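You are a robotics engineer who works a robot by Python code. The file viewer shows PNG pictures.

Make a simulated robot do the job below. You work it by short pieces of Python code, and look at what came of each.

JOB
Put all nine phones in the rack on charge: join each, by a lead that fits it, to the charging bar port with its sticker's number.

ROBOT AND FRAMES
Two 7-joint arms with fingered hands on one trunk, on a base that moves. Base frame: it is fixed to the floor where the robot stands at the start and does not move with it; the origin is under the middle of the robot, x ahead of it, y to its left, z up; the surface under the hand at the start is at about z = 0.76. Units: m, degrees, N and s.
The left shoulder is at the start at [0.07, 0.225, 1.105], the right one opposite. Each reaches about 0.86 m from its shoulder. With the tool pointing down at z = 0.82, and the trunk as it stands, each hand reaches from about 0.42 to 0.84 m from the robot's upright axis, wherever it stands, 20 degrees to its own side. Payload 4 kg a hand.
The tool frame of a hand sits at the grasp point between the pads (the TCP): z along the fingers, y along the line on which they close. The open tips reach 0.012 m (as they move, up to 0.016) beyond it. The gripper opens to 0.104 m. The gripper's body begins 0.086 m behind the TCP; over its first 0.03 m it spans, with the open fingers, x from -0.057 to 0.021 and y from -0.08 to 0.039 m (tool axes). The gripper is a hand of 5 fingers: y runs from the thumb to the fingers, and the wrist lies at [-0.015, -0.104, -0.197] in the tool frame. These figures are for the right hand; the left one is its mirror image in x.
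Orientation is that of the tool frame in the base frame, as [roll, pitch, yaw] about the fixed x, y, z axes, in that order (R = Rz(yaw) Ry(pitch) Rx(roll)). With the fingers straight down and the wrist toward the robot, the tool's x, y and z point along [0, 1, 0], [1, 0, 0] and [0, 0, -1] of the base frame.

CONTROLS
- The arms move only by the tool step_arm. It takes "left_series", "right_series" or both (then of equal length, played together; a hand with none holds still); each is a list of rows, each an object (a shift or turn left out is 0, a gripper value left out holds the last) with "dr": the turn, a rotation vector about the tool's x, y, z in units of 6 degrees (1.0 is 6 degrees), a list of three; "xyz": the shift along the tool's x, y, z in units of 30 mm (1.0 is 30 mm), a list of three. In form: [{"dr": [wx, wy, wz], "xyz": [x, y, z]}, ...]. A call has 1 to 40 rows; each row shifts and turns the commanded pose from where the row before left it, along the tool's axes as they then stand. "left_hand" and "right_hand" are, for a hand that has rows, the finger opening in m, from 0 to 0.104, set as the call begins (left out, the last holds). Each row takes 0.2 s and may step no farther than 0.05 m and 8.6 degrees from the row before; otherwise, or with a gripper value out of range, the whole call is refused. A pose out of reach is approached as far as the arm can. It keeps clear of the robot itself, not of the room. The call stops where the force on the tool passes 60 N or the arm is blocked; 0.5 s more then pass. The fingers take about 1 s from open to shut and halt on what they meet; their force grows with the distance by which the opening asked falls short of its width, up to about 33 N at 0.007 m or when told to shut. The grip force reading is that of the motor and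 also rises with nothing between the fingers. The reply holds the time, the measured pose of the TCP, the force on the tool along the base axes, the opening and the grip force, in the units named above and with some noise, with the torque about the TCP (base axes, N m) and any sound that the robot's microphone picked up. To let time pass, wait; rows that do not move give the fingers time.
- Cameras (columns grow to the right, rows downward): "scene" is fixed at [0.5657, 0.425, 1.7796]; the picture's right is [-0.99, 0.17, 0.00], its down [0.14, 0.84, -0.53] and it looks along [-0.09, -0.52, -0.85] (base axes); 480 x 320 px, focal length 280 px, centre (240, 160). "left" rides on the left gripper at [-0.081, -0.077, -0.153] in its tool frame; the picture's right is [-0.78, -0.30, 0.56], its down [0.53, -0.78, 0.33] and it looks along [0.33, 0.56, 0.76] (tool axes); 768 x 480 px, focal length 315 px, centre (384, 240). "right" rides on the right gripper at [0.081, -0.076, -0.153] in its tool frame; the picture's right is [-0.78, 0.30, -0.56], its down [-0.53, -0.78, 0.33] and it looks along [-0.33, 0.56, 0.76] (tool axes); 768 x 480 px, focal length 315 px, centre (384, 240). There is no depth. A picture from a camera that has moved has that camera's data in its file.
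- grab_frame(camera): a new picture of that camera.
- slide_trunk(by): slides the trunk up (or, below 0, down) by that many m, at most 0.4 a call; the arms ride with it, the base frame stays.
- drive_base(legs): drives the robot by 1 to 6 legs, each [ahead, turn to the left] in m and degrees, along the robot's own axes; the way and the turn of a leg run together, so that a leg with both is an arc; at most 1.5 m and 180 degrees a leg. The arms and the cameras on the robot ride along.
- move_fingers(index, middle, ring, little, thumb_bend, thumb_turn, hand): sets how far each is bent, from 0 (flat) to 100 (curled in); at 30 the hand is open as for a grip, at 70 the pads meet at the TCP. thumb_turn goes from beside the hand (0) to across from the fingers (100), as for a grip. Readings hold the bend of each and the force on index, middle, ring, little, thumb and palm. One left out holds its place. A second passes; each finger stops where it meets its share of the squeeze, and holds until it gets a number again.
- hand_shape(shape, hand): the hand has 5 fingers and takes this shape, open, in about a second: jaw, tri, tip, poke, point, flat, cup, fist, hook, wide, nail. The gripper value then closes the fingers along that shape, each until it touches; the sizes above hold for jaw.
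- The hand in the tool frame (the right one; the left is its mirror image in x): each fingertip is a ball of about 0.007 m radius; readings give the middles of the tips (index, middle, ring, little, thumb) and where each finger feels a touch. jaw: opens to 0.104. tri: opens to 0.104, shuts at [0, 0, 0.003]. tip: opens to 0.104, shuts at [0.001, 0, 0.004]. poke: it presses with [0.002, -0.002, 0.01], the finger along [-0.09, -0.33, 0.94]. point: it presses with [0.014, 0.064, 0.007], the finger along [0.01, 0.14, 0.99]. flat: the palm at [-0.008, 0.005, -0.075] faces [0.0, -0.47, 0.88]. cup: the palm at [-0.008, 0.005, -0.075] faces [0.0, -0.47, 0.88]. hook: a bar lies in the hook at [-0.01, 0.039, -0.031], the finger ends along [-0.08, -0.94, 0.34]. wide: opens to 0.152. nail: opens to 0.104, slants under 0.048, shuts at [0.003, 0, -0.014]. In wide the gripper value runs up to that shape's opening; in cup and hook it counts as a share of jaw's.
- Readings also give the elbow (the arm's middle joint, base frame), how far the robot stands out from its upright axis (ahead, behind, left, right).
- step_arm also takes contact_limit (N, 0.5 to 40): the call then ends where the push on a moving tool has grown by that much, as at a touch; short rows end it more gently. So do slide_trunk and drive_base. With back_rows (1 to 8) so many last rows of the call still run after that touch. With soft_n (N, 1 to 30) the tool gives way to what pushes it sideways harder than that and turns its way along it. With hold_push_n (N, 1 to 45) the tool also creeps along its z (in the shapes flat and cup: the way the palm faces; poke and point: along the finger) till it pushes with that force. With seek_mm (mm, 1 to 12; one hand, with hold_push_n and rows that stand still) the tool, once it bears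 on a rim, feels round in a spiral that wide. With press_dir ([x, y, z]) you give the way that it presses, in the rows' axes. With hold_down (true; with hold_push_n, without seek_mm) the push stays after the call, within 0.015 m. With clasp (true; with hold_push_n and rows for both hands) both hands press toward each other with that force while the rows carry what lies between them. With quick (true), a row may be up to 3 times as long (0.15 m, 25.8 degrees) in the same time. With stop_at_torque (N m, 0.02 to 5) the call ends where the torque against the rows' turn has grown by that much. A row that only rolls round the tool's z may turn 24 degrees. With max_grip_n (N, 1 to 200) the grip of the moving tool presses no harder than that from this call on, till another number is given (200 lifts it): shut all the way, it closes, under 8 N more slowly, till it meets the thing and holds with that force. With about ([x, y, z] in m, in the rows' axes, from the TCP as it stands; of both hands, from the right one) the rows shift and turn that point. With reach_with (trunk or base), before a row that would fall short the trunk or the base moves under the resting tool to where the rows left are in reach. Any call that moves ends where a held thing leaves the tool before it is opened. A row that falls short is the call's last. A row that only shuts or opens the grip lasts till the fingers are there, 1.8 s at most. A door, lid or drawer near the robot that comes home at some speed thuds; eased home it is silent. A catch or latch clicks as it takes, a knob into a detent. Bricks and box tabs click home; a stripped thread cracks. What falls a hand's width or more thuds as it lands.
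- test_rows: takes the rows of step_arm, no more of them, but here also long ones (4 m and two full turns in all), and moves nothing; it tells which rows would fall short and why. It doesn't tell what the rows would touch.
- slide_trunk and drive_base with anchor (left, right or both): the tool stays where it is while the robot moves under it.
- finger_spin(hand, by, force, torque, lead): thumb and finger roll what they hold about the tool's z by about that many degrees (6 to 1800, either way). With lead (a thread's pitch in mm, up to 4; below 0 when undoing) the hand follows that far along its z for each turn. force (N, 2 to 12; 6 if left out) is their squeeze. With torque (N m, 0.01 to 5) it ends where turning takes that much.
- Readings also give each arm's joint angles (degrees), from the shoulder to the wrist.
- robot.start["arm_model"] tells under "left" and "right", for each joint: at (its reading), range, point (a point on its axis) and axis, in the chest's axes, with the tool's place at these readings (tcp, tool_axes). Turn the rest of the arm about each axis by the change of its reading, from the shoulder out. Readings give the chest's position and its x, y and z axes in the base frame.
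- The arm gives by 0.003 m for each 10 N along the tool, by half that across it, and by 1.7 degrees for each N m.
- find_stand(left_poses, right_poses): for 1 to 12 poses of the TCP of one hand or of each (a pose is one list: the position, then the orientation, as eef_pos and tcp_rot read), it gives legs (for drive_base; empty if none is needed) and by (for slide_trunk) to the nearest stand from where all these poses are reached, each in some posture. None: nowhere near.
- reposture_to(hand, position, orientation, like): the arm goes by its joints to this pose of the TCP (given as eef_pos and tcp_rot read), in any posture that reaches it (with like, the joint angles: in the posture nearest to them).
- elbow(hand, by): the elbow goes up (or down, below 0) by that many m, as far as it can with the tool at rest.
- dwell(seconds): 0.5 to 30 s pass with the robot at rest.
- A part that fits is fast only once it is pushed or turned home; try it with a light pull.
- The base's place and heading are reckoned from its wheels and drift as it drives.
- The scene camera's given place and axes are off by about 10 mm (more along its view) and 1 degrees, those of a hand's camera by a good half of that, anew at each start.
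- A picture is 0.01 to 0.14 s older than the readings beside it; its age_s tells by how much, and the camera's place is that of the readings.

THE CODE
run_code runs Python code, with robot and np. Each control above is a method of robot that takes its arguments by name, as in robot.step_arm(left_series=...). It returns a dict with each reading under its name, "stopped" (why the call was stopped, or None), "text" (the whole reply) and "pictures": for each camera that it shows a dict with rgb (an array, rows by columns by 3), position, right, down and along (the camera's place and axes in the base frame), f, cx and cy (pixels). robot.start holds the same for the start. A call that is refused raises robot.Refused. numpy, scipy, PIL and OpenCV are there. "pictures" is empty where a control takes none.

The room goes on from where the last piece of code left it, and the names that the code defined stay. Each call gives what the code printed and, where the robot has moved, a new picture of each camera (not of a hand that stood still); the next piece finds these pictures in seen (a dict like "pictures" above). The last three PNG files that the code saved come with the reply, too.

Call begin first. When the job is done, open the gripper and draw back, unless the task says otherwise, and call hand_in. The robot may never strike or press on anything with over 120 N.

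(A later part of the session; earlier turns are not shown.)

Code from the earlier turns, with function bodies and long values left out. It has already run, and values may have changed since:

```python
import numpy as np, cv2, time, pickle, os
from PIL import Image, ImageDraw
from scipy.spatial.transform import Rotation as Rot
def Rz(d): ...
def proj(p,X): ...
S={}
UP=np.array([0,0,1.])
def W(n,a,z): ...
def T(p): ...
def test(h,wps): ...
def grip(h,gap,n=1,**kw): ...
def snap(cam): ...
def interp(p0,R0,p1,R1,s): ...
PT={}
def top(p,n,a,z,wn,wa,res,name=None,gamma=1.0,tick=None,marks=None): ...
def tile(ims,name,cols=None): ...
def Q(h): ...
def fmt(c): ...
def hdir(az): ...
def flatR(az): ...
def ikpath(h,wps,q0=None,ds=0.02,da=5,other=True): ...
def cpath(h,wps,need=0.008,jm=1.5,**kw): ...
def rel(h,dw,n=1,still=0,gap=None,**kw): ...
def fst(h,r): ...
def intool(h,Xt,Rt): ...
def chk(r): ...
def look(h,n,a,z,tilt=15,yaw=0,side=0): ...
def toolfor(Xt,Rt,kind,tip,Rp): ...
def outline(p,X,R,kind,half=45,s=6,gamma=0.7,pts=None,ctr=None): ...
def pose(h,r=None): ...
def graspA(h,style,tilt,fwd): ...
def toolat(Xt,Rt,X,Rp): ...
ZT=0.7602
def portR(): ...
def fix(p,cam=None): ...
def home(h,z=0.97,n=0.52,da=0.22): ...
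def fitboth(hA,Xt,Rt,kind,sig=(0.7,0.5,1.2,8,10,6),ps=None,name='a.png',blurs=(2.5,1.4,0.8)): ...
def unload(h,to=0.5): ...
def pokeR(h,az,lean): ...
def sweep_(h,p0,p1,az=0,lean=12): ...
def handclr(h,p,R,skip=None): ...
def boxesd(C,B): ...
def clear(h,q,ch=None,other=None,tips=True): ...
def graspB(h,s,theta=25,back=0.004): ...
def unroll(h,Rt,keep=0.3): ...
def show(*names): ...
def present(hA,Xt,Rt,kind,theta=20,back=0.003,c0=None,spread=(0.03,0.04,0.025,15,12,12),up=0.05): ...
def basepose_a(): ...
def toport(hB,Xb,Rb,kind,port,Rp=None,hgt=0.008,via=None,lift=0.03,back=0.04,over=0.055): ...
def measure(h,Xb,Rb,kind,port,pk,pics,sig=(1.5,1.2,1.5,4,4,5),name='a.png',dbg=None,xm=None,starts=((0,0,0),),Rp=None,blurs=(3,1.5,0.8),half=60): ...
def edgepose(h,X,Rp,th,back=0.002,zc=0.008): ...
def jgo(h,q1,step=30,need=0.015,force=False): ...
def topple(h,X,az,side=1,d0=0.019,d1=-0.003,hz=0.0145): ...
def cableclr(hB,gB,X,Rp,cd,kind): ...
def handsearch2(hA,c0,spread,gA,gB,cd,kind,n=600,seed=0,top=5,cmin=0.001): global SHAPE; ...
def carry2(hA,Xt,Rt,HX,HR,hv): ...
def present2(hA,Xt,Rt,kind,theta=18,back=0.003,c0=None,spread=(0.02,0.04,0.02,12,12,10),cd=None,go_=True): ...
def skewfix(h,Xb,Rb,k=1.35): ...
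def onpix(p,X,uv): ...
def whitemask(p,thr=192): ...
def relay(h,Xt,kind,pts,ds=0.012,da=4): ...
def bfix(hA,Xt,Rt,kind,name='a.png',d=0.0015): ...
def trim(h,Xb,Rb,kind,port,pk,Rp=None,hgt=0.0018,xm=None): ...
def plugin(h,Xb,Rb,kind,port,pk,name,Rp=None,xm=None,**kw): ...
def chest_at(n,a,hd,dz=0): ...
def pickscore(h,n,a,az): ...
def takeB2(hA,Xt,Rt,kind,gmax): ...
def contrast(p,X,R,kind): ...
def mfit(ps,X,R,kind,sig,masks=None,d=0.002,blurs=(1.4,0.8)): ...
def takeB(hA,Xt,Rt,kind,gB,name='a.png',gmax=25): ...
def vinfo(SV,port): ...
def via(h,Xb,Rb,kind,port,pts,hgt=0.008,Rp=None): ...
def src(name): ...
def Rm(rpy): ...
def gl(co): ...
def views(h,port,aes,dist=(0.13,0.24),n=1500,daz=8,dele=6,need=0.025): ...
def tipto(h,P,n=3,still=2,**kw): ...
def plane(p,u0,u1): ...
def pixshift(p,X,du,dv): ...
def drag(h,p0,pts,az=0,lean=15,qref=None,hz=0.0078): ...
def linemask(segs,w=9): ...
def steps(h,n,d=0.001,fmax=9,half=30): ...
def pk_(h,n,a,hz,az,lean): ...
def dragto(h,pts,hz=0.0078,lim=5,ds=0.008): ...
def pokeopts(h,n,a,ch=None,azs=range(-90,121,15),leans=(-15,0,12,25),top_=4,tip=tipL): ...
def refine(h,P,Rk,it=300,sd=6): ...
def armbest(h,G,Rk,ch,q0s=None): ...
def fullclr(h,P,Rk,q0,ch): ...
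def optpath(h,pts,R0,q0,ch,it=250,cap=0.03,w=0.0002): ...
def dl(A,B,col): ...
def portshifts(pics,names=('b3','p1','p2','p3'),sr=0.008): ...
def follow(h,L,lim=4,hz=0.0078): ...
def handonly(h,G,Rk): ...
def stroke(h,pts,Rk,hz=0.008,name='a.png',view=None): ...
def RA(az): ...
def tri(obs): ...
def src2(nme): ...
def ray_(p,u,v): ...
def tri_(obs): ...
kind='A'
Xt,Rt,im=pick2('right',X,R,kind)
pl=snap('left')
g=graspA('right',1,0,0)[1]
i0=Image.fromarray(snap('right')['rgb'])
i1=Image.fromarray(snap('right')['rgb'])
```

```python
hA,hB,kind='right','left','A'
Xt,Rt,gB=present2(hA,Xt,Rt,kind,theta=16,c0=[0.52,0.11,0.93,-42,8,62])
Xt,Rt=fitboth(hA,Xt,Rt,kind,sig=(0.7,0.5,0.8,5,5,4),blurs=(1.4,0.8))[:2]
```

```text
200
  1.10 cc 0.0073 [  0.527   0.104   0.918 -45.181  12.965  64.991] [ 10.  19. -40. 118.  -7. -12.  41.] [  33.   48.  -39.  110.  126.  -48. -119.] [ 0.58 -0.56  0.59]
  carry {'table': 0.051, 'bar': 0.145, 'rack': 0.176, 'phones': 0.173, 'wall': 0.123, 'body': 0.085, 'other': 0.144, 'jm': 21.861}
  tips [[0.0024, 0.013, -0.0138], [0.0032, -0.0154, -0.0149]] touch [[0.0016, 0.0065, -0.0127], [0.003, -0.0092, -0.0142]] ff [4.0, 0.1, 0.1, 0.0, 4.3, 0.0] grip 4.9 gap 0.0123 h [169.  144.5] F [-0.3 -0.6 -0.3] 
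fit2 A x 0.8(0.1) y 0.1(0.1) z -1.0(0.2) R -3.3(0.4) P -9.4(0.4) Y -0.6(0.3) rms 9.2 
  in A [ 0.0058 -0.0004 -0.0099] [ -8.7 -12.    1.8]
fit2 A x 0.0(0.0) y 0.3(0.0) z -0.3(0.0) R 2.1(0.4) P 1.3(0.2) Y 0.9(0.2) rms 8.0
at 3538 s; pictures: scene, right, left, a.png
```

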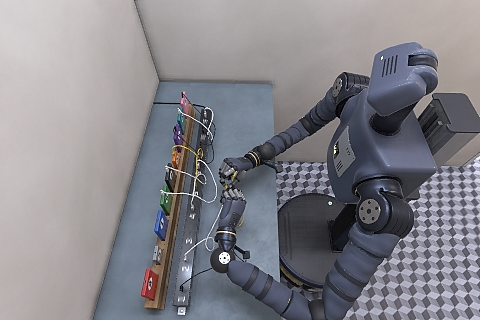

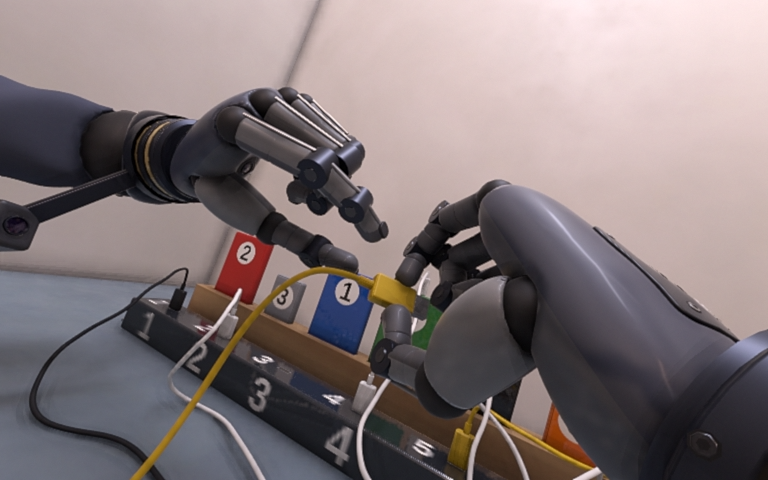

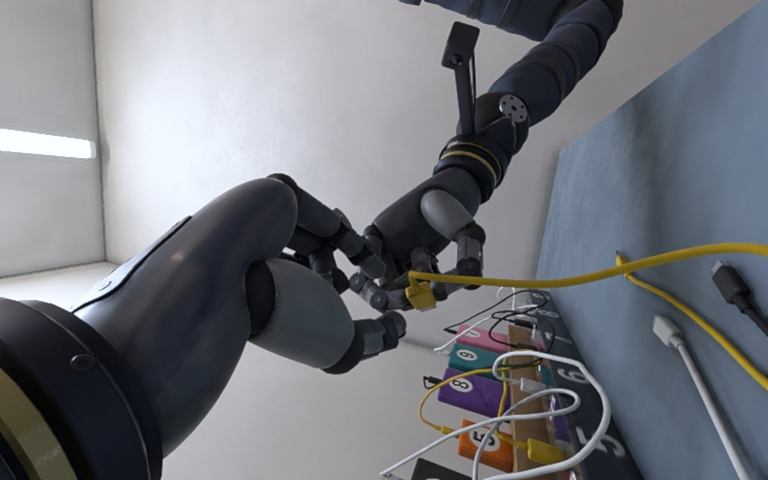

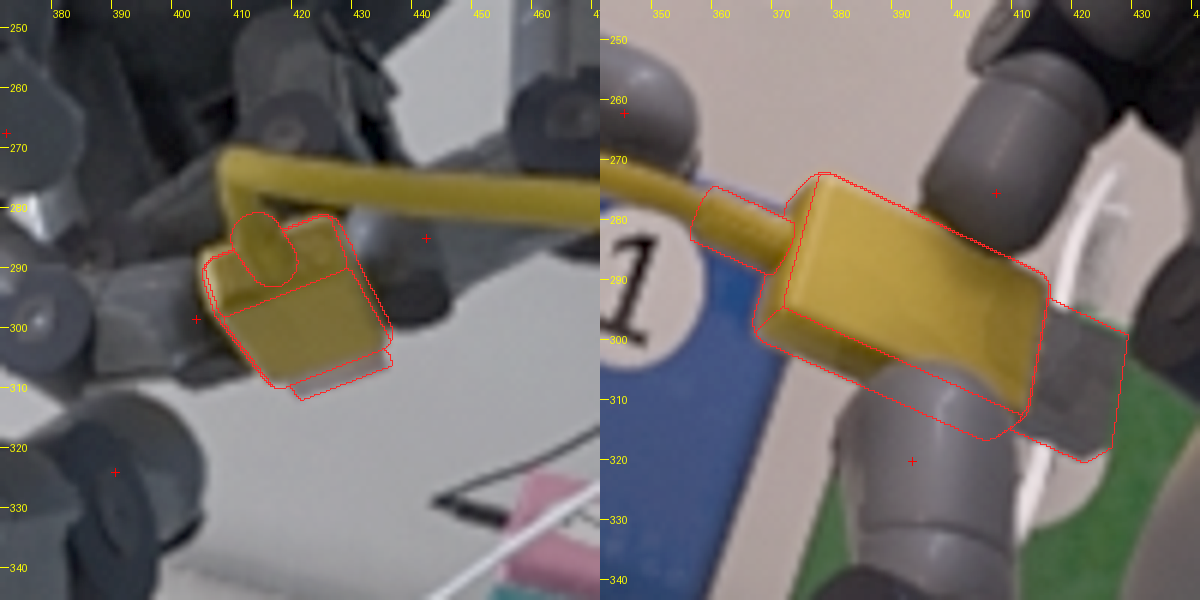

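```python
Xb,Rb=takeB(hA,Xt,Rt,kind,gB,gmax=24)
home(hA,1.04,da=0.16)
Xb,Rb=skewfix(hB,Xb,Rb,k=0.9);fst(hB,S)
outline(fix(snap(hB)),*intool(hB,Xb,Rb),kind,50,6).save('b.png')
```

```text
> stopped in row 1 (left hand): the held thing left the tool; the commanded pose is now the measured one
  tips [[-0.0006, 0.0072, 0.0026], [-0.0005, -0.0092, 0.0016]] touch [[-0.0007, 0.0038, 0.004], [-0.0007, -0.0036, 0.0018]] ff [20.5, 0.0, 0.0, 0.0, 20.5, 0.0] grip 23.9 gap 0.0072 h [161.3 152.8] F [-0.1  0.1  0.2] 
  skew 0.3
  tips [[-0.0006, 0.0072, 0.0026], [-0.0005, -0.0092, 0.0016]] touch [[-0.0006, 0.0046, 0.003], [-0.0013, -0.0042, 0.0015]] ff [20.3, 0.0, 0.0, 0.0, 20.4, 0.0] grip 23.7 gap 0.0071 h [161.2 152.8] F [-0.1 -0.4  0.2]
at 3554 s; pictures: scene, right, left, a.png, b.png
```

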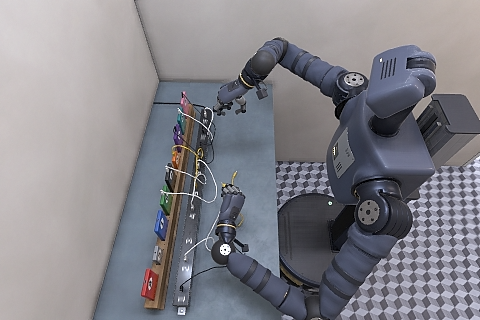

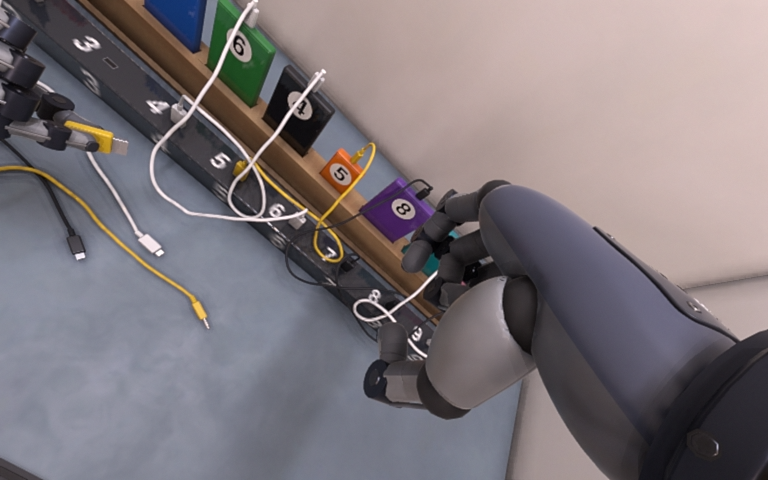

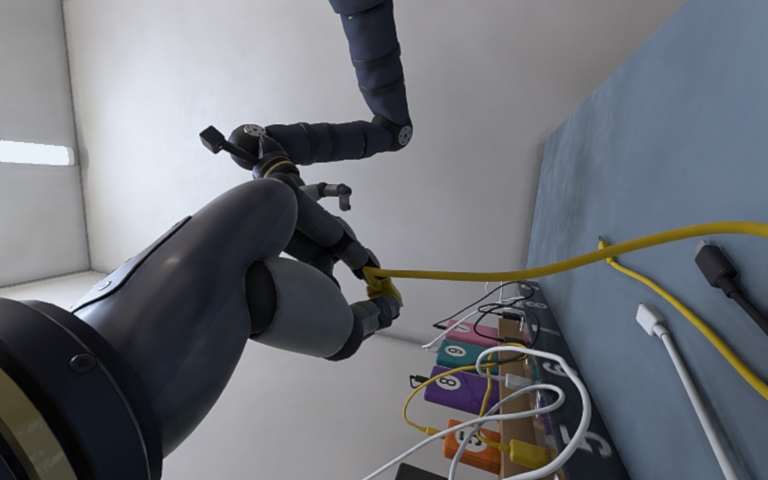

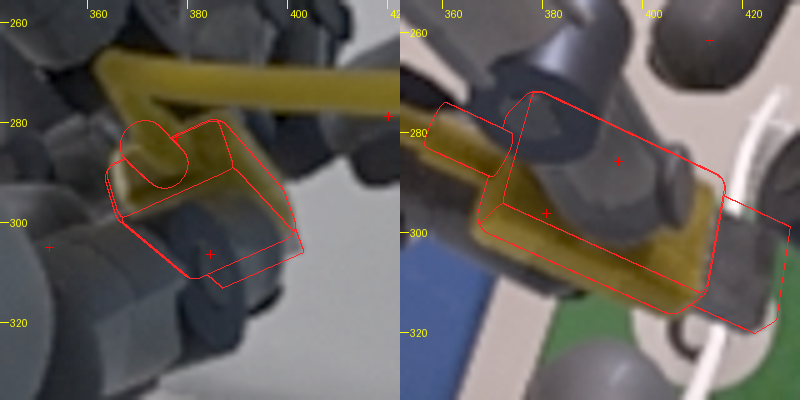

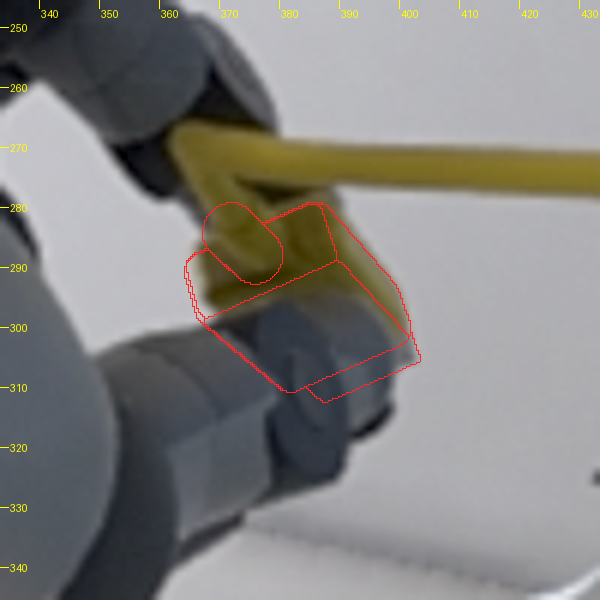

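```python
port,pk=PT['b3']
print(T(port),pk)
via(hB,Xb,Rb,kind,port,[(0.53,0.15,0.94,0.3),(0.57,0.215,0.93,0.85)])
SV=views(hB,port,[(112,26),(160,26)],daz=10,dist=(0.13,0.28))
X,R=intool(hB,Xb,Rb)
tile([outline(fix(q),X,R,kind,60,6,ctr=proj(fix(q),port+[0,0,0.012]),pts=[port]) for q in SV],'a.png')
```

```text
[0.6539 0.2314 0.8005] A
  via {'table': 0.079, 'bar': 0.038, 'rack': 0.017, 'phones': 0.019, 'wall': 0.045, 'body': 0.173, 'other': 0.229, 'reach': -1.0, 'jm': 1.0} [ 111.   41. -146.   92.  163.   -1.  -16.]
  tips [[-0.0006, 0.0072, 0.0026], [-0.0004, -0.0092, 0.0017]] touch [[-0.0005, 0.0038, 0.0027], [0.0002, -0.0039, 0.0017]] ff [20.8, 0.0, 0.1, 0.0, 20.8, 0.0] grip 24.1 gap 0.0065 h [73.5 74.2] F [-0.  -0.2 -0.3] 
   [ 42.  36. -34.  98.  42. -74.  40.] 0.167
  view -112 0.283 33.0 [ 29.   1. -33. 108.  52. -91. 166.]
  view -170 0.277 33.0 [  90.   -4. -116.  110.   47. -104.  157.]
at 3592 s; pictures: scene, right, left, a.png
```

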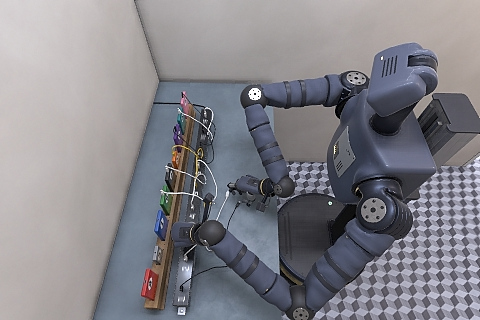

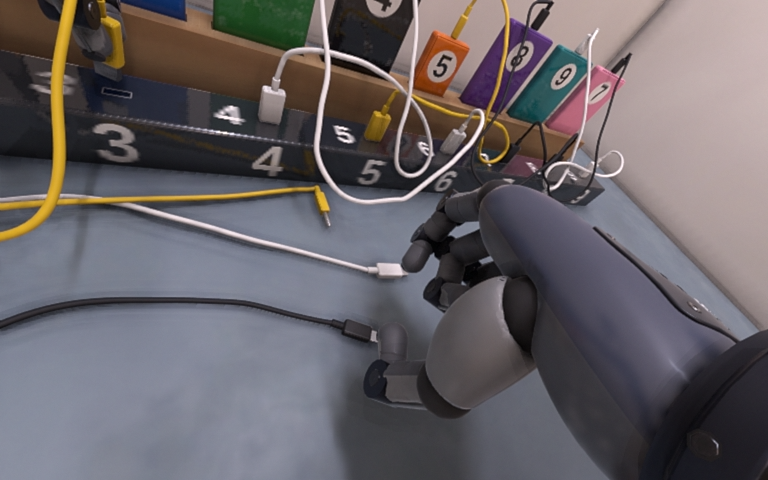

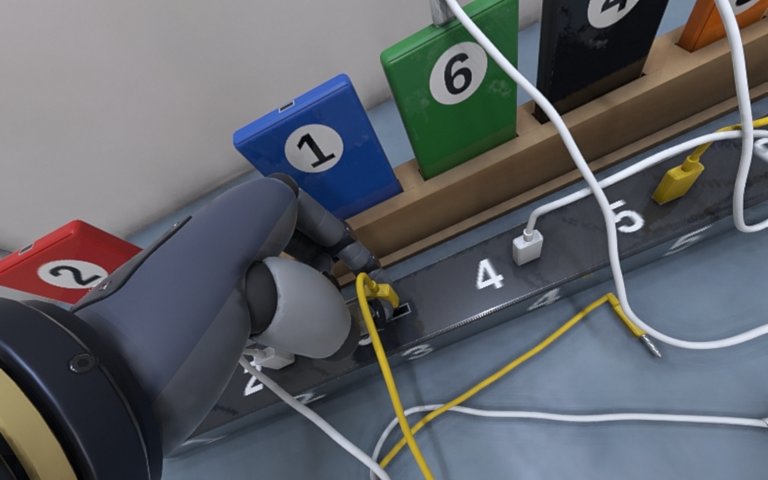

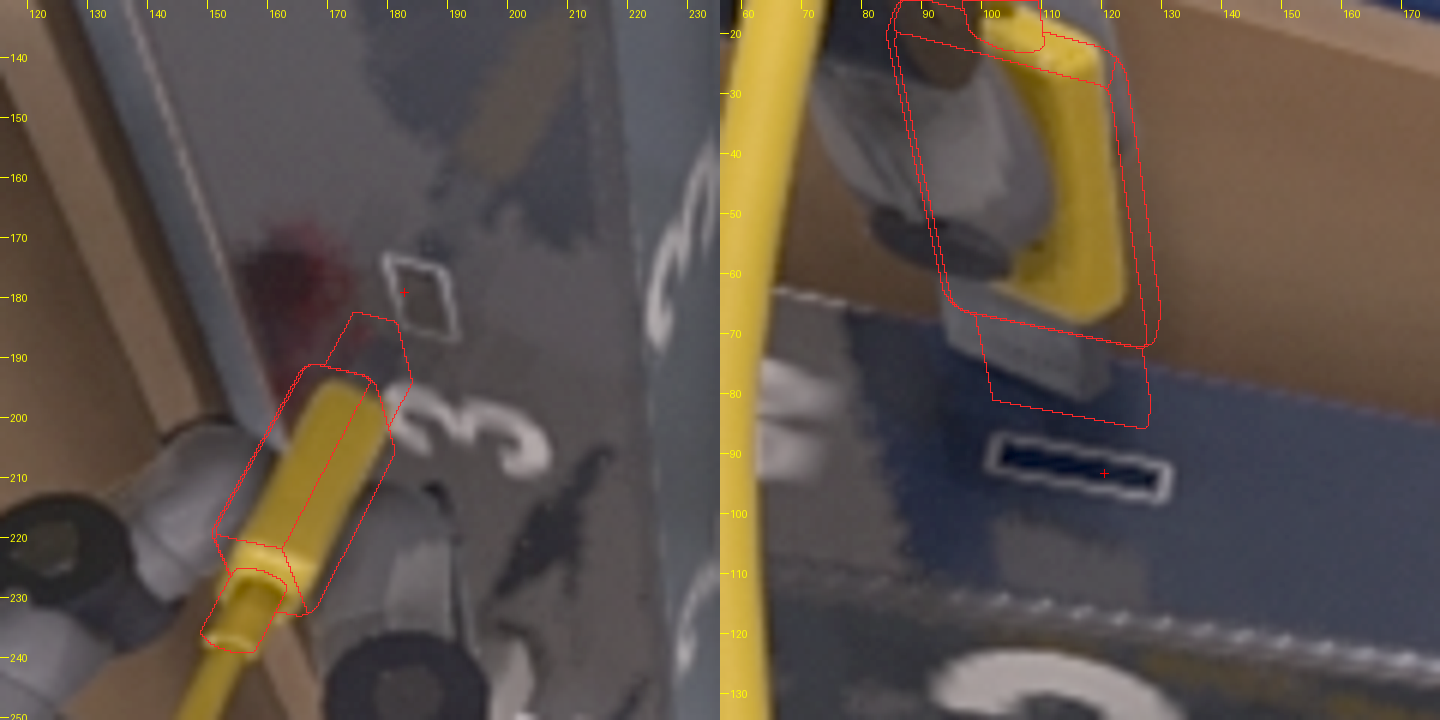

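```python
Xb1,Rb1=measure(hB,Xb,Rb,kind,port,pk,SV,sig=(1.5,1.5,1.5,10,4,6),blurs=(2,0.8),starts=((0,0,0,0),(0,0,0,15),(0,0,0,-15),(-1,0,5,15),(-1,0,-5,15),(-1,0,5,-15),(-1,0,-5,-15)),half=45)
```

```text
rim score 0.54 [ 1.9 -0.7  0.1]
  rim score 0.82 [ 0.1 -1.9 -0.3]
fit2 A x -0.7(0.0) y 1.0(0.0) z 2.4(0.1) R 22.1(0.4) P -2.4(0.2) Y 3.3(0.2) rms 8.5 
fit2 A x -0.6(0.0) y 1.6(0.0) z 2.0(0.1) R 6.8(0.4) P -1.9(0.2) Y 3.4(0.2) rms 8.4 
fit2 A x -0.6(0.0) y 0.3(0.0) z 2.6(0.1) R 36.6(0.3) P -3.0(0.2) Y 2.9(0.1) rms 8.5 
fit2 A x 0.4(0.0) y 1.5(0.0) z 2.1(0.1) R 7.5(0.3) P -3.5(0.2) Y -1.2(0.2) rms 8.5 
fit2 A x 0.4(0.0) y 1.7(0.0) z 2.1(0.1) R 7.0(0.4) P -0.6(0.2) Y 7.9(0.2) rms 8.4 
fit2 A x 0.5(0.0) y 0.3(0.0) z 2.6(0.1) R 37.2(0.4) P -3.2(0.2) Y -2.1(0.1) rms 8.5 
fit2 A x 0.4(0.0) y 0.4(0.0) z 2.7(0.1) R 36.7(0.3) P -2.6(0.2) Y 7.6(0.2) rms 8.5 
  tip-port mm [3.42 3.47 8.25] turn n,a,z deg [  3.1  -2.5 -21.7] Xb [0.0009 0.0018 0.0052]
at 3592 s; pictures: a.png
```

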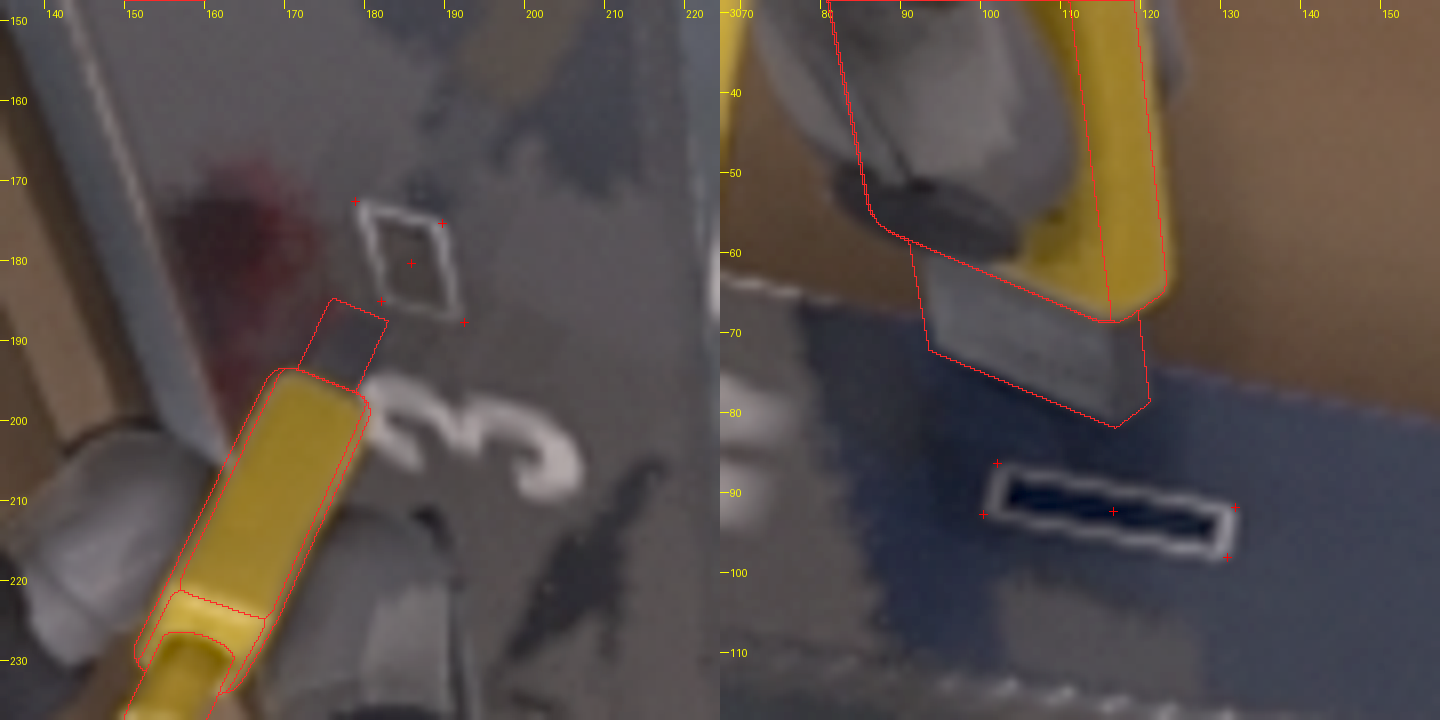

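```python
Xb,Rb=Xb1,Rb1
pi,Ri=toolfor(Xb,Rb,kind,port+[0,0,0.006],portR());pe,Re_=toolfor(Xb,Rb,kind,port+[0,0,-0.009],portR())
qs,m=ikpath(hB,[(pi,Ri),(pe,Re_)]);print(fmt(m),qs[-1].round())
r=chk(cpath(hB,[(pi,Ri)],ds=0.004,da=3,still=3));fst(hB,r)
pB=snap(hA)
SV=views(hB,port,[(112,26)],daz=10,dist=(0.13,0.28))+[pB]
Xb1,Rb1=measure(hB,Xb,Rb,kind,port,pk,SV,sig=(1.2,1.2,1.2,6,4,5),blurs=(1.6,0.8),half=45)
```

```text
{'table': 0.078, 'bar': 0.039, 'rack': 0.024, 'phones': 0.032, 'wall': 0.168, 'body': 0.225, 'other': 0.052, 'jm': 30.911} [ 38.  32. -35. 101.  27. -82.  64.]
  tips [[-0.0014, 0.0067, 0.0025], [0.004, -0.0088, 0.0011]] touch [[0.0004, 0.0026, 0.0029], [0.0026, -0.0046, 0.0011]] ff [20.7, 0.0, 0.1, 0.0, 20.6, 0.0] grip 23.8 gap 0.006 h [71.1 71.5] F [ 0.1 -0.   0. ] 
  view -121 0.248 33.0 [ 25.   1. -43. 106.  41. -75. 164.]
  rim score 0.66 [ 1.4 -1.  -0.2]
  rim score 0.60 [ 0.1 -1.8 -0.4]
fit2 A x -5.1(0.1) y -1.9(0.1) z -4.0(0.1) R -10.1(0.6) P -10.6(0.4) Y 0.4(0.3) rms 12.4 
  tip-port mm [ 0.2  -2.13 11.28] turn n,a,z deg [  0.1 -10.7   9.8] Xb [-0.0009 -0.0029  0.0006]
at 3615 s; pictures: scene, right, left, a.png
```

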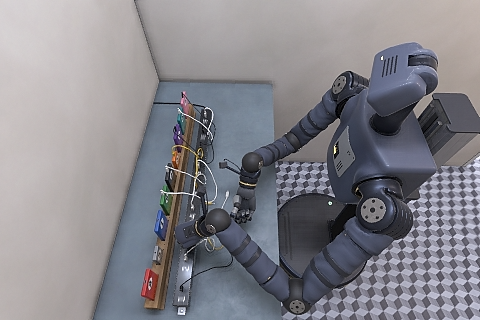

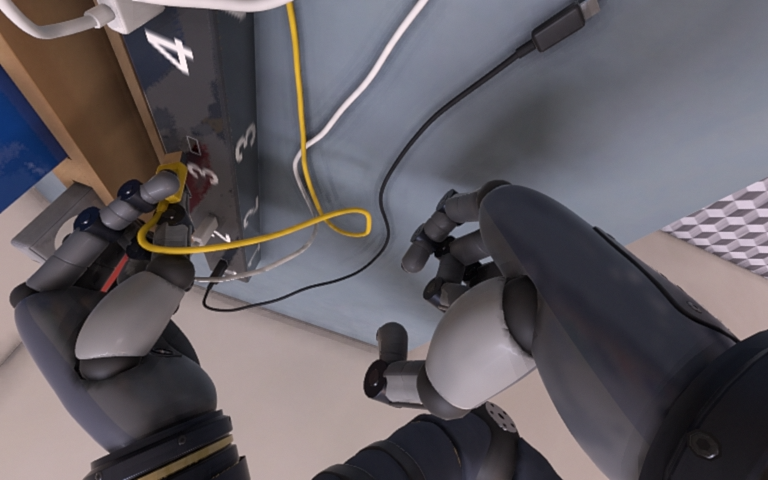

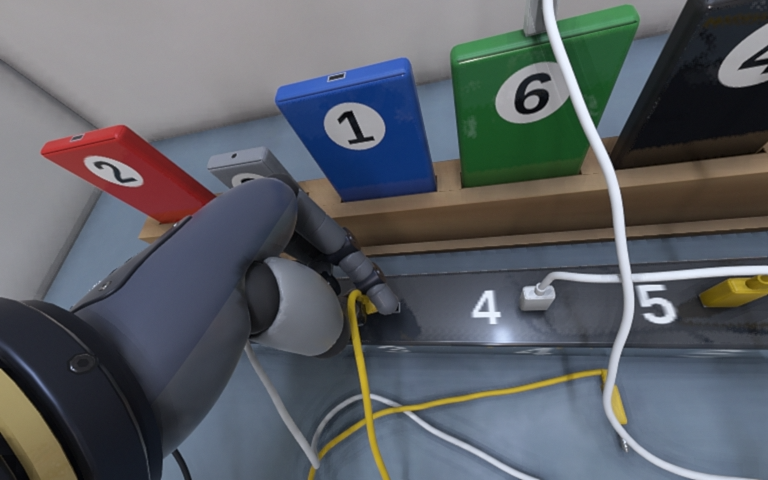

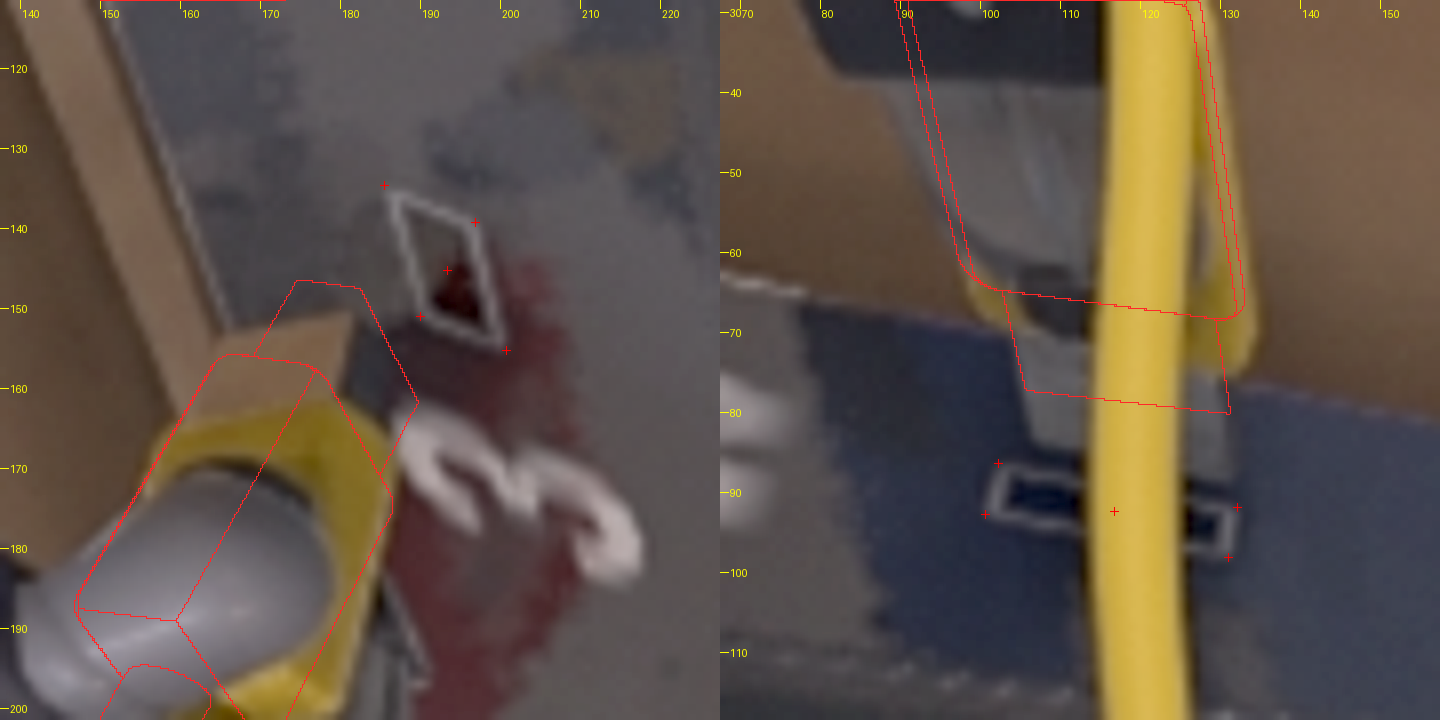

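```python
fst(hB,S);print(S['left_fingertips'])
pl=snap('left');pr=snap('right')
tile([Image.fromarray(pl['rgb']).crop((310,230,450,350)).resize((840,720),Image.LANCZOS),Image.fromarray(pr['rgb']).crop((110,120,250,240)).resize((840,720),Image.LANCZOS)],'a.png',2)
```

```text
tips [[-0.0038, -0.0085, -0.0035], [0.0144, 0.0026, -0.0042]] touch [[0.0003, 0.0033, -0.0133], [0.0084, -0.0019, -0.01]] ff [24.2, 0.0, 0.0, 0.0, 23.0, 0.0] grip 24.2 gap 0.0044 h [78.3 72.6] F [0.2 0.3 0. ] 
[[-0.0038, -0.0085, -0.0035], [0.0072, -0.0018, -0.0592], [0.0249, -0.0036, -0.0649], [0.0375, -0.0065, -0.0703], [0.0144, 0.0026, -0.0042]]
at 3615 s; pictures: a.png
```

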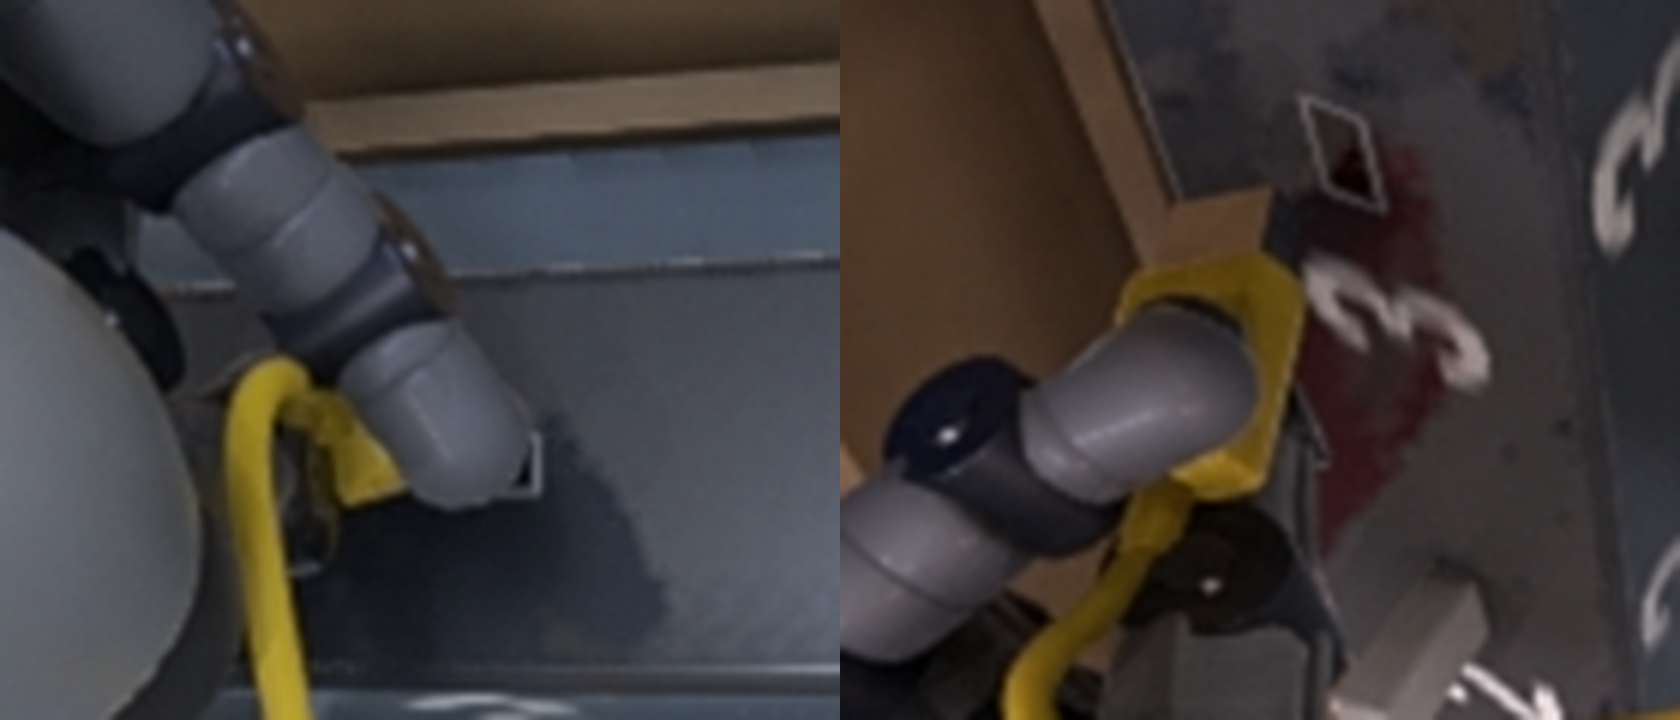

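```python
home(hA,1.02,da=0.20)
p0,R0=pose(hB);print(T(p0),T(R0[:,2]).round(2),T(R0[:,1]).round(2))
# target: fingers leaning toward az -70, 35 deg from the vertical
def leanR(R,az,deg):
    z=hdir(az)*np.sin(np.radians(deg))-UP*np.cos(np.radians(deg));ax=np.cross(R[:,2],z);s=np.linalg.norm(ax)
    return Rot.from_rotvec(ax/s*np.arcsin(min(1,s))).as_matrix()@R
for yaw in(0,-20,-40,-60):
    R1=leanR(Rz(yaw)@R0,-70,35)
    wps=[(p0+[0,0,0.04],R0),(W(0.55,0.18,0.90),interp(p0,R0,p0,R1,0.4)[1]),(W(0.45,0.08,0.86),R1),(W(0.44,0.06,0.79),R1)]
    qs,m=ikpath(hB,wps);print(yaw,fmt(m),qs[-1].round())
fst(hB,S)
```

```text
[0.6524 0.2307 0.8335] [ 0.08 -0.31 -0.95] [ 0.93  0.37 -0.05]
0 {'table': 0.034, 'bar': 0.074, 'rack': 0.057, 'phones': 0.037, 'wall': 0.181, 'body': 0.049, 'other': 0.17, 'jm': 2.366} [ 13.  26. -55. 134.  -8. -85.  96.]
-20 {'table': 0.037, 'bar': 0.074, 'rack': 0.057, 'phones': 0.037, 'wall': 0.169, 'body': 0.05, 'other': 0.192, 'jm': 1.58} [  8.  30. -50. 135.  -6. -68.  80.]
-40 {'table': 0.034, 'bar': 0.074, 'rack': 0.057, 'phones': 0.037, 'wall': 0.156, 'body': 0.067, 'other': 0.211, 'jm': 3.06} [  4.  34. -45. 133.   2. -50.  61.]
-60 {'table': 0.029, 'bar': 0.074, 'rack': 0.057, 'phones': 0.037, 'wall': 0.132, 'body': 0.09, 'other': 0.225, 'jm': 6.64} [  5.  39. -43. 130.  17. -36.  38.]
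  tips [[-0.0038, -0.0085, -0.0035], [0.0144, 0.0026, -0.0042]] touch [[0.0007, 0.003, -0.0142], [0.0079, -0.0017, -0.0103]] ff [24.1, 0.0, 0.0, 0.0, 23.1, 0.0] grip 24.1 gap 0.0044 h [78.2 72.6] F [-0.1  0.1 -0.3]
at 3625 s; pictures: scene, right
```

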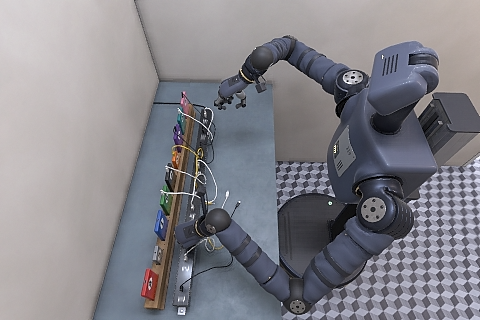

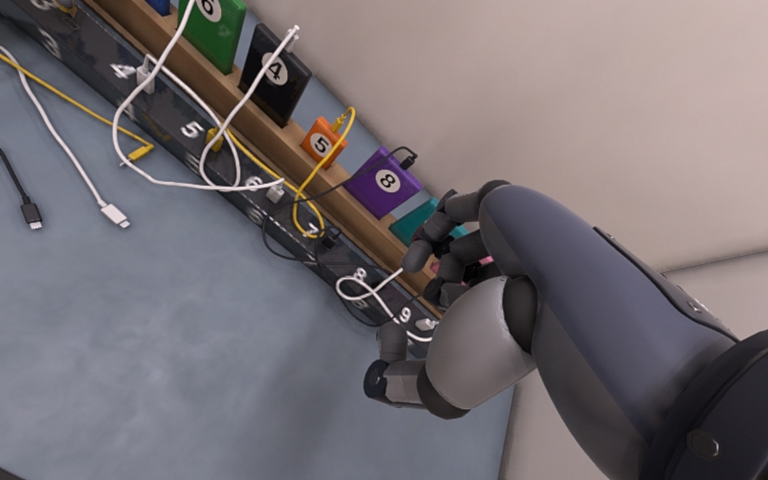

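```python
R1=leanR(Rz(-25)@R0,-80,32)
wps=[(p0+[0,0,0.04],R0),(W(0.55,0.18,0.92),interp(p0,R0,p0,R1,0.4)[1]),(W(0.48,0.06,0.90),R1),(W(0.46,0.0,0.85),R1),(W(0.46,0.0,0.795),R1)]
qs,m=ikpath(hB,wps);print(fmt(m),qs[-1].round())
r=chk(cpath(hB,wps,ds=0.01,da=3,still=2));fst(hB,r)
pl=snap('left');pr=snap('right')
tile([Image.fromarray(pl['rgb']).crop((310,230,450,350)).resize((840,720),Image.LANCZOS)],'a.png',2)
```

```text
{'table': 0.044, 'bar': 0.074, 'rack': 0.057, 'phones': 0.037, 'wall': 0.171, 'body': 0.072, 'other': 0.145, 'jm': 7.331} [ 20.  22. -56. 127.   2. -73.  76.]
  tips [[-0.0051, -0.0121, -0.0054], [0.0142, 0.003, -0.006]] touch [[0.0, 0.0026, -0.0138], [0.0079, -0.0015, -0.0102]] ff [23.1, 0.1, 0.0, 0.0, 23.6, 0.0] grip 24.1 gap 0.0039 h [40.3 32.3] F [ 0.1 -0.5  0. ]
at 3637 s; pictures: scene, left, a.png
```

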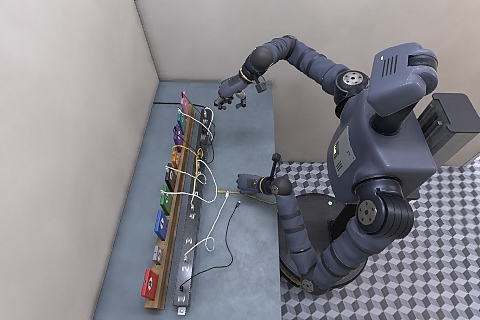

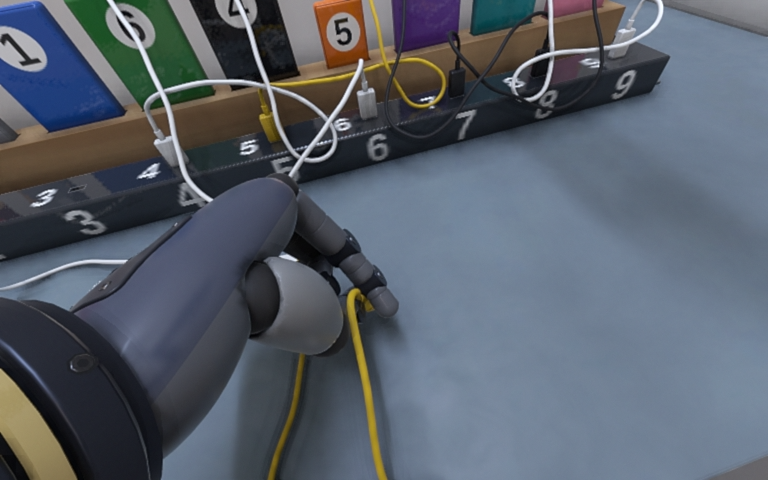

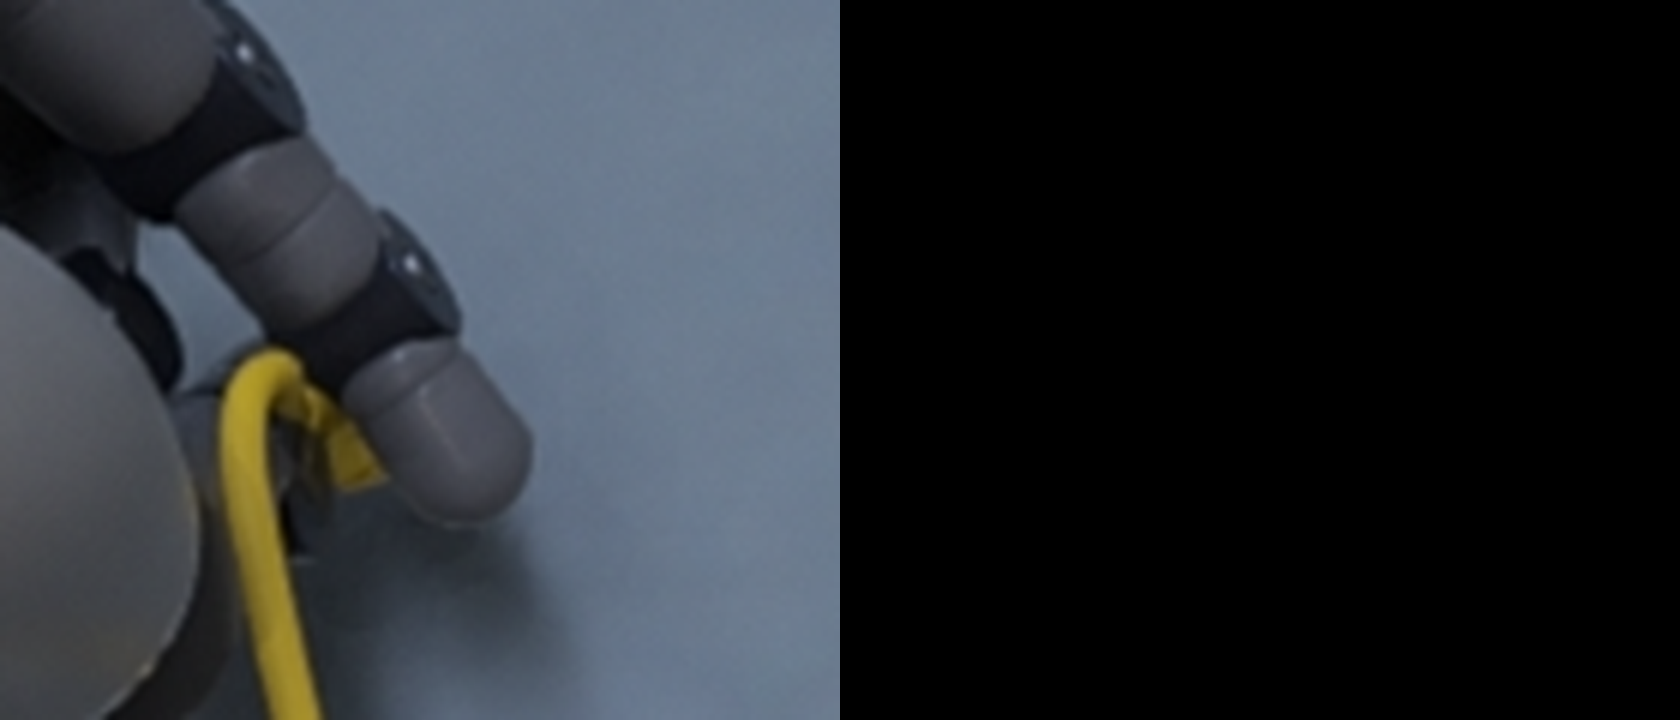

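```python
wps=[(W(0.52,-0.07,0.797),R1)]
qs,m=ikpath(hB,wps);print(fmt(m),qs[-1].round())
r=chk(cpath(hB,wps,ds=0.008,da=3,still=2));fst(hB,r)
r=rel(hB,[0,0,-0.026],18,contact_limit=1.5);fst(hB,r);print(T(pose(hB)[0]))
r=rel(hB,[0,0,0.002],1,1)
ims=[]
for g in(16,10,6,3):
    r=grip(hB,0.0,4,max_grip_n=g);print(g,r['left_fingertips'][0],r['left_fingertips'][4],r['left_finger forces'],r['stopped'])
    ims.append(Image.fromarray(snap('left')['rgb']).crop((310,230,450,350)).resize((560,480),Image.LANCZOS))
tile(ims,'a.png',4)
```

```text
{'table': 0.03, 'bar': 0.076, 'rack': 0.137, 'phones': 0.17, 'wall': 0.262, 'body': 0.076, 'other': 0.104, 'jm': 20.516} [ 29.   8. -57. 109.   3. -72.  75.]
  tips [[-0.0051, -0.0121, -0.0054], [0.0142, 0.003, -0.006]] touch [[-0.0002, 0.0024, -0.0141], [0.0077, -0.0011, -0.0095]] ff [22.9, 0.1, 0.0, 0.0, 23.6, 0.1] grip 23.9 gap 0.004 h [43.8 35.7] F [-0.  -0.1  0.2] 
  tips [[-0.0061, -0.0171, -0.0078], [0.0062, 0.0095, -0.0063]] touch [[-0.004, -0.0048, -0.0158], [0.0013, -0.0023, -0.015]] ff [14.2, 0.0, 0.0, 0.0, 5.3, 0.1] grip 23.1 gap 0.0074 h [23.7 18.6] F [ 0.5 -0.1  0.5] stopped in row 17 (left hand): the force on the tool changed by as much as was asked; the commanded pose now lies on the row's line, as far along as the tool got
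[ 0.5212 -0.0695  0.7758]
16 [-0.0039, -0.0163, -0.0076] [0.0069, 0.0092, -0.0055] [8.8, 0.0, 0.0, 0.1, 4.7, 0.0] None
10 [-0.005, -0.0152, -0.0064] [0.0086, 0.0062, -0.004] [16.9, 0.0, 0.0, 0.0, 8.3, 0.1] None
6 [-0.0033, -0.0028, 0.0012] [0.0051, -0.0009, 0.0002] [1.6, 0.0, 0.0, 0.0, 0.0, 0.0] None
3 [-0.0033, -0.0024, 0.0015] [0.0054, -0.0019, 0.0007] [0.2, 0.1, 0.0, 0.1, 0.0, 0.0] None
at 3657 s; pictures: scene, left
```

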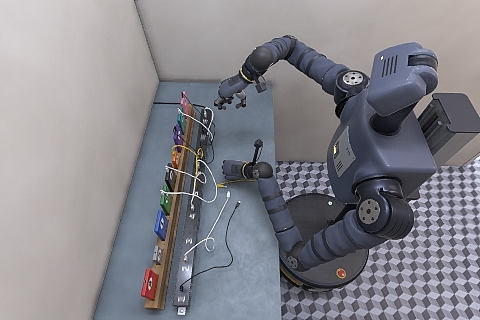

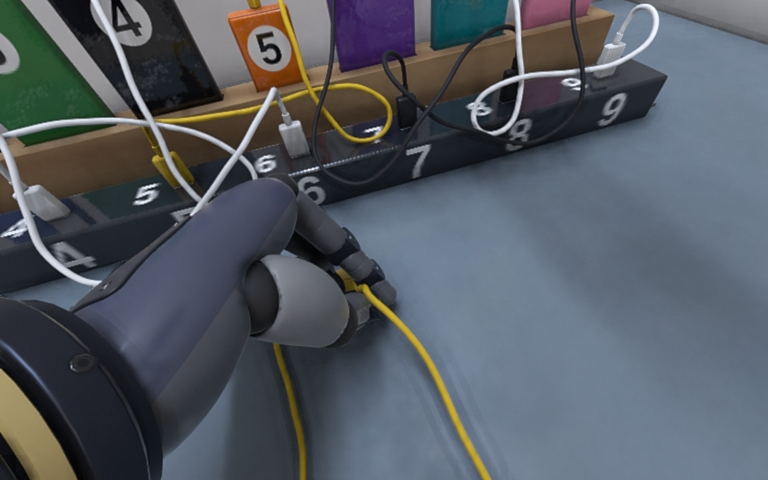

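```python
r=grip(hB,0.02,4,max_grip_n=200);i0=Image.fromarray(snap('left')['rgb']).crop((290,200,470,380)).resize((540,540),Image.LANCZOS)
r=grip(hB,0.045,4);fst(hB,r);i1=Image.fromarray(snap('left')['rgb']).crop((290,200,470,380)).resize((540,540),Image.LANCZOS)
tile([i0,i1],'b.png',2)
```

```text
tips [[-0.0004, 0.0292, 0.0039], [-0.0003, -0.0299, 0.0034]] touch [] ff [0.1, 0.0, 0.1, 0.0, 0.0, 0.1] grip 0.1 gap 0.0444 h [17.9 12.4] F [ 0.  -0.3  0.2]
at 3666 s; pictures: scene, left, b.png
```

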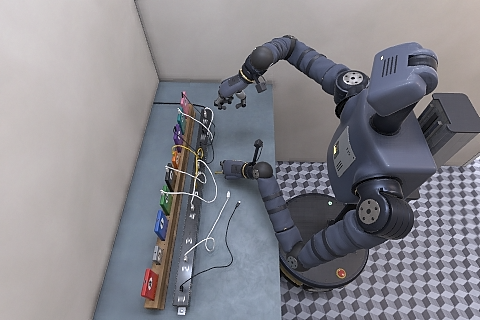

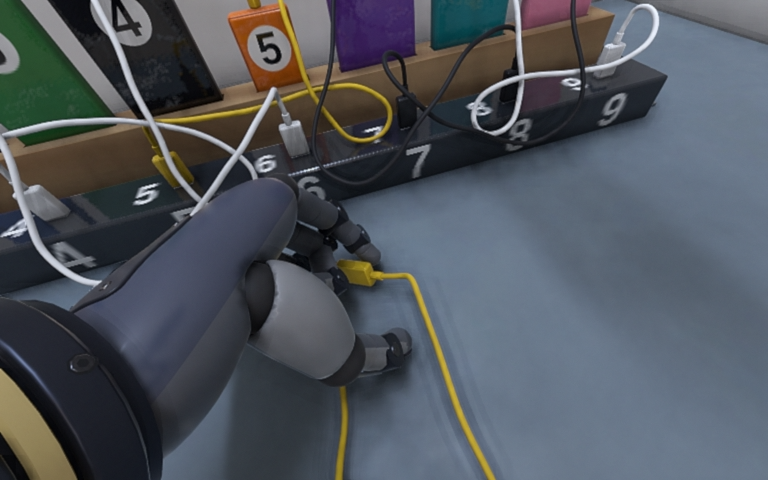

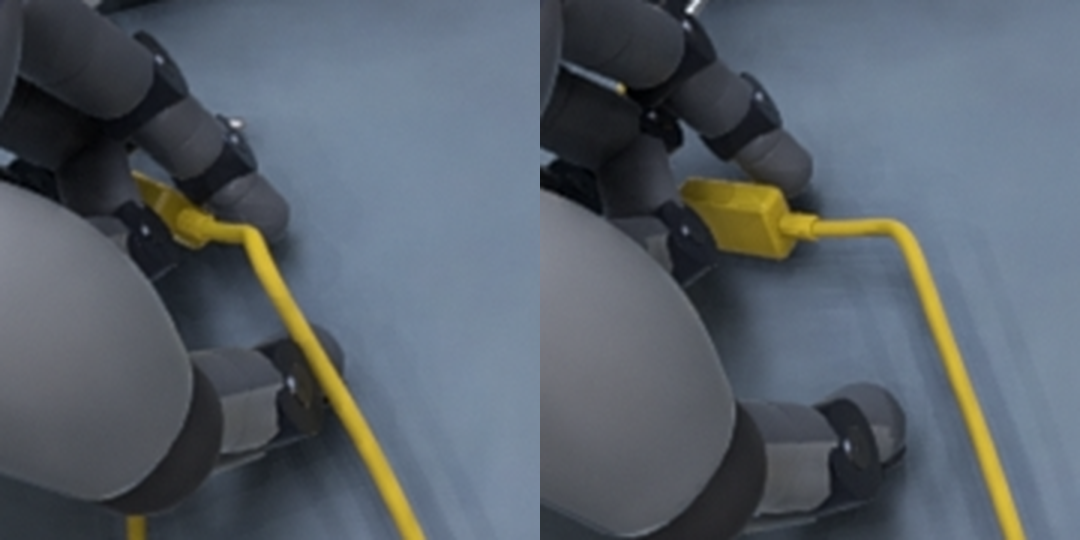

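```python
r=chk(rel(hB,W(-0.005,0.005,0.03),6,0));r=chk(rel(hB,W(0,0.03,0.09),6,1))
home('left',1.04,da=0.24)
p=look('right',0.50,-0.07,1.03,tilt=5)
top(p,0.50,0.0,ZT+0.005,0.40,0.50,0.0005,'a.png',0.8)
```

```text
at 3690 s; pictures: scene, right, left, a.png
```

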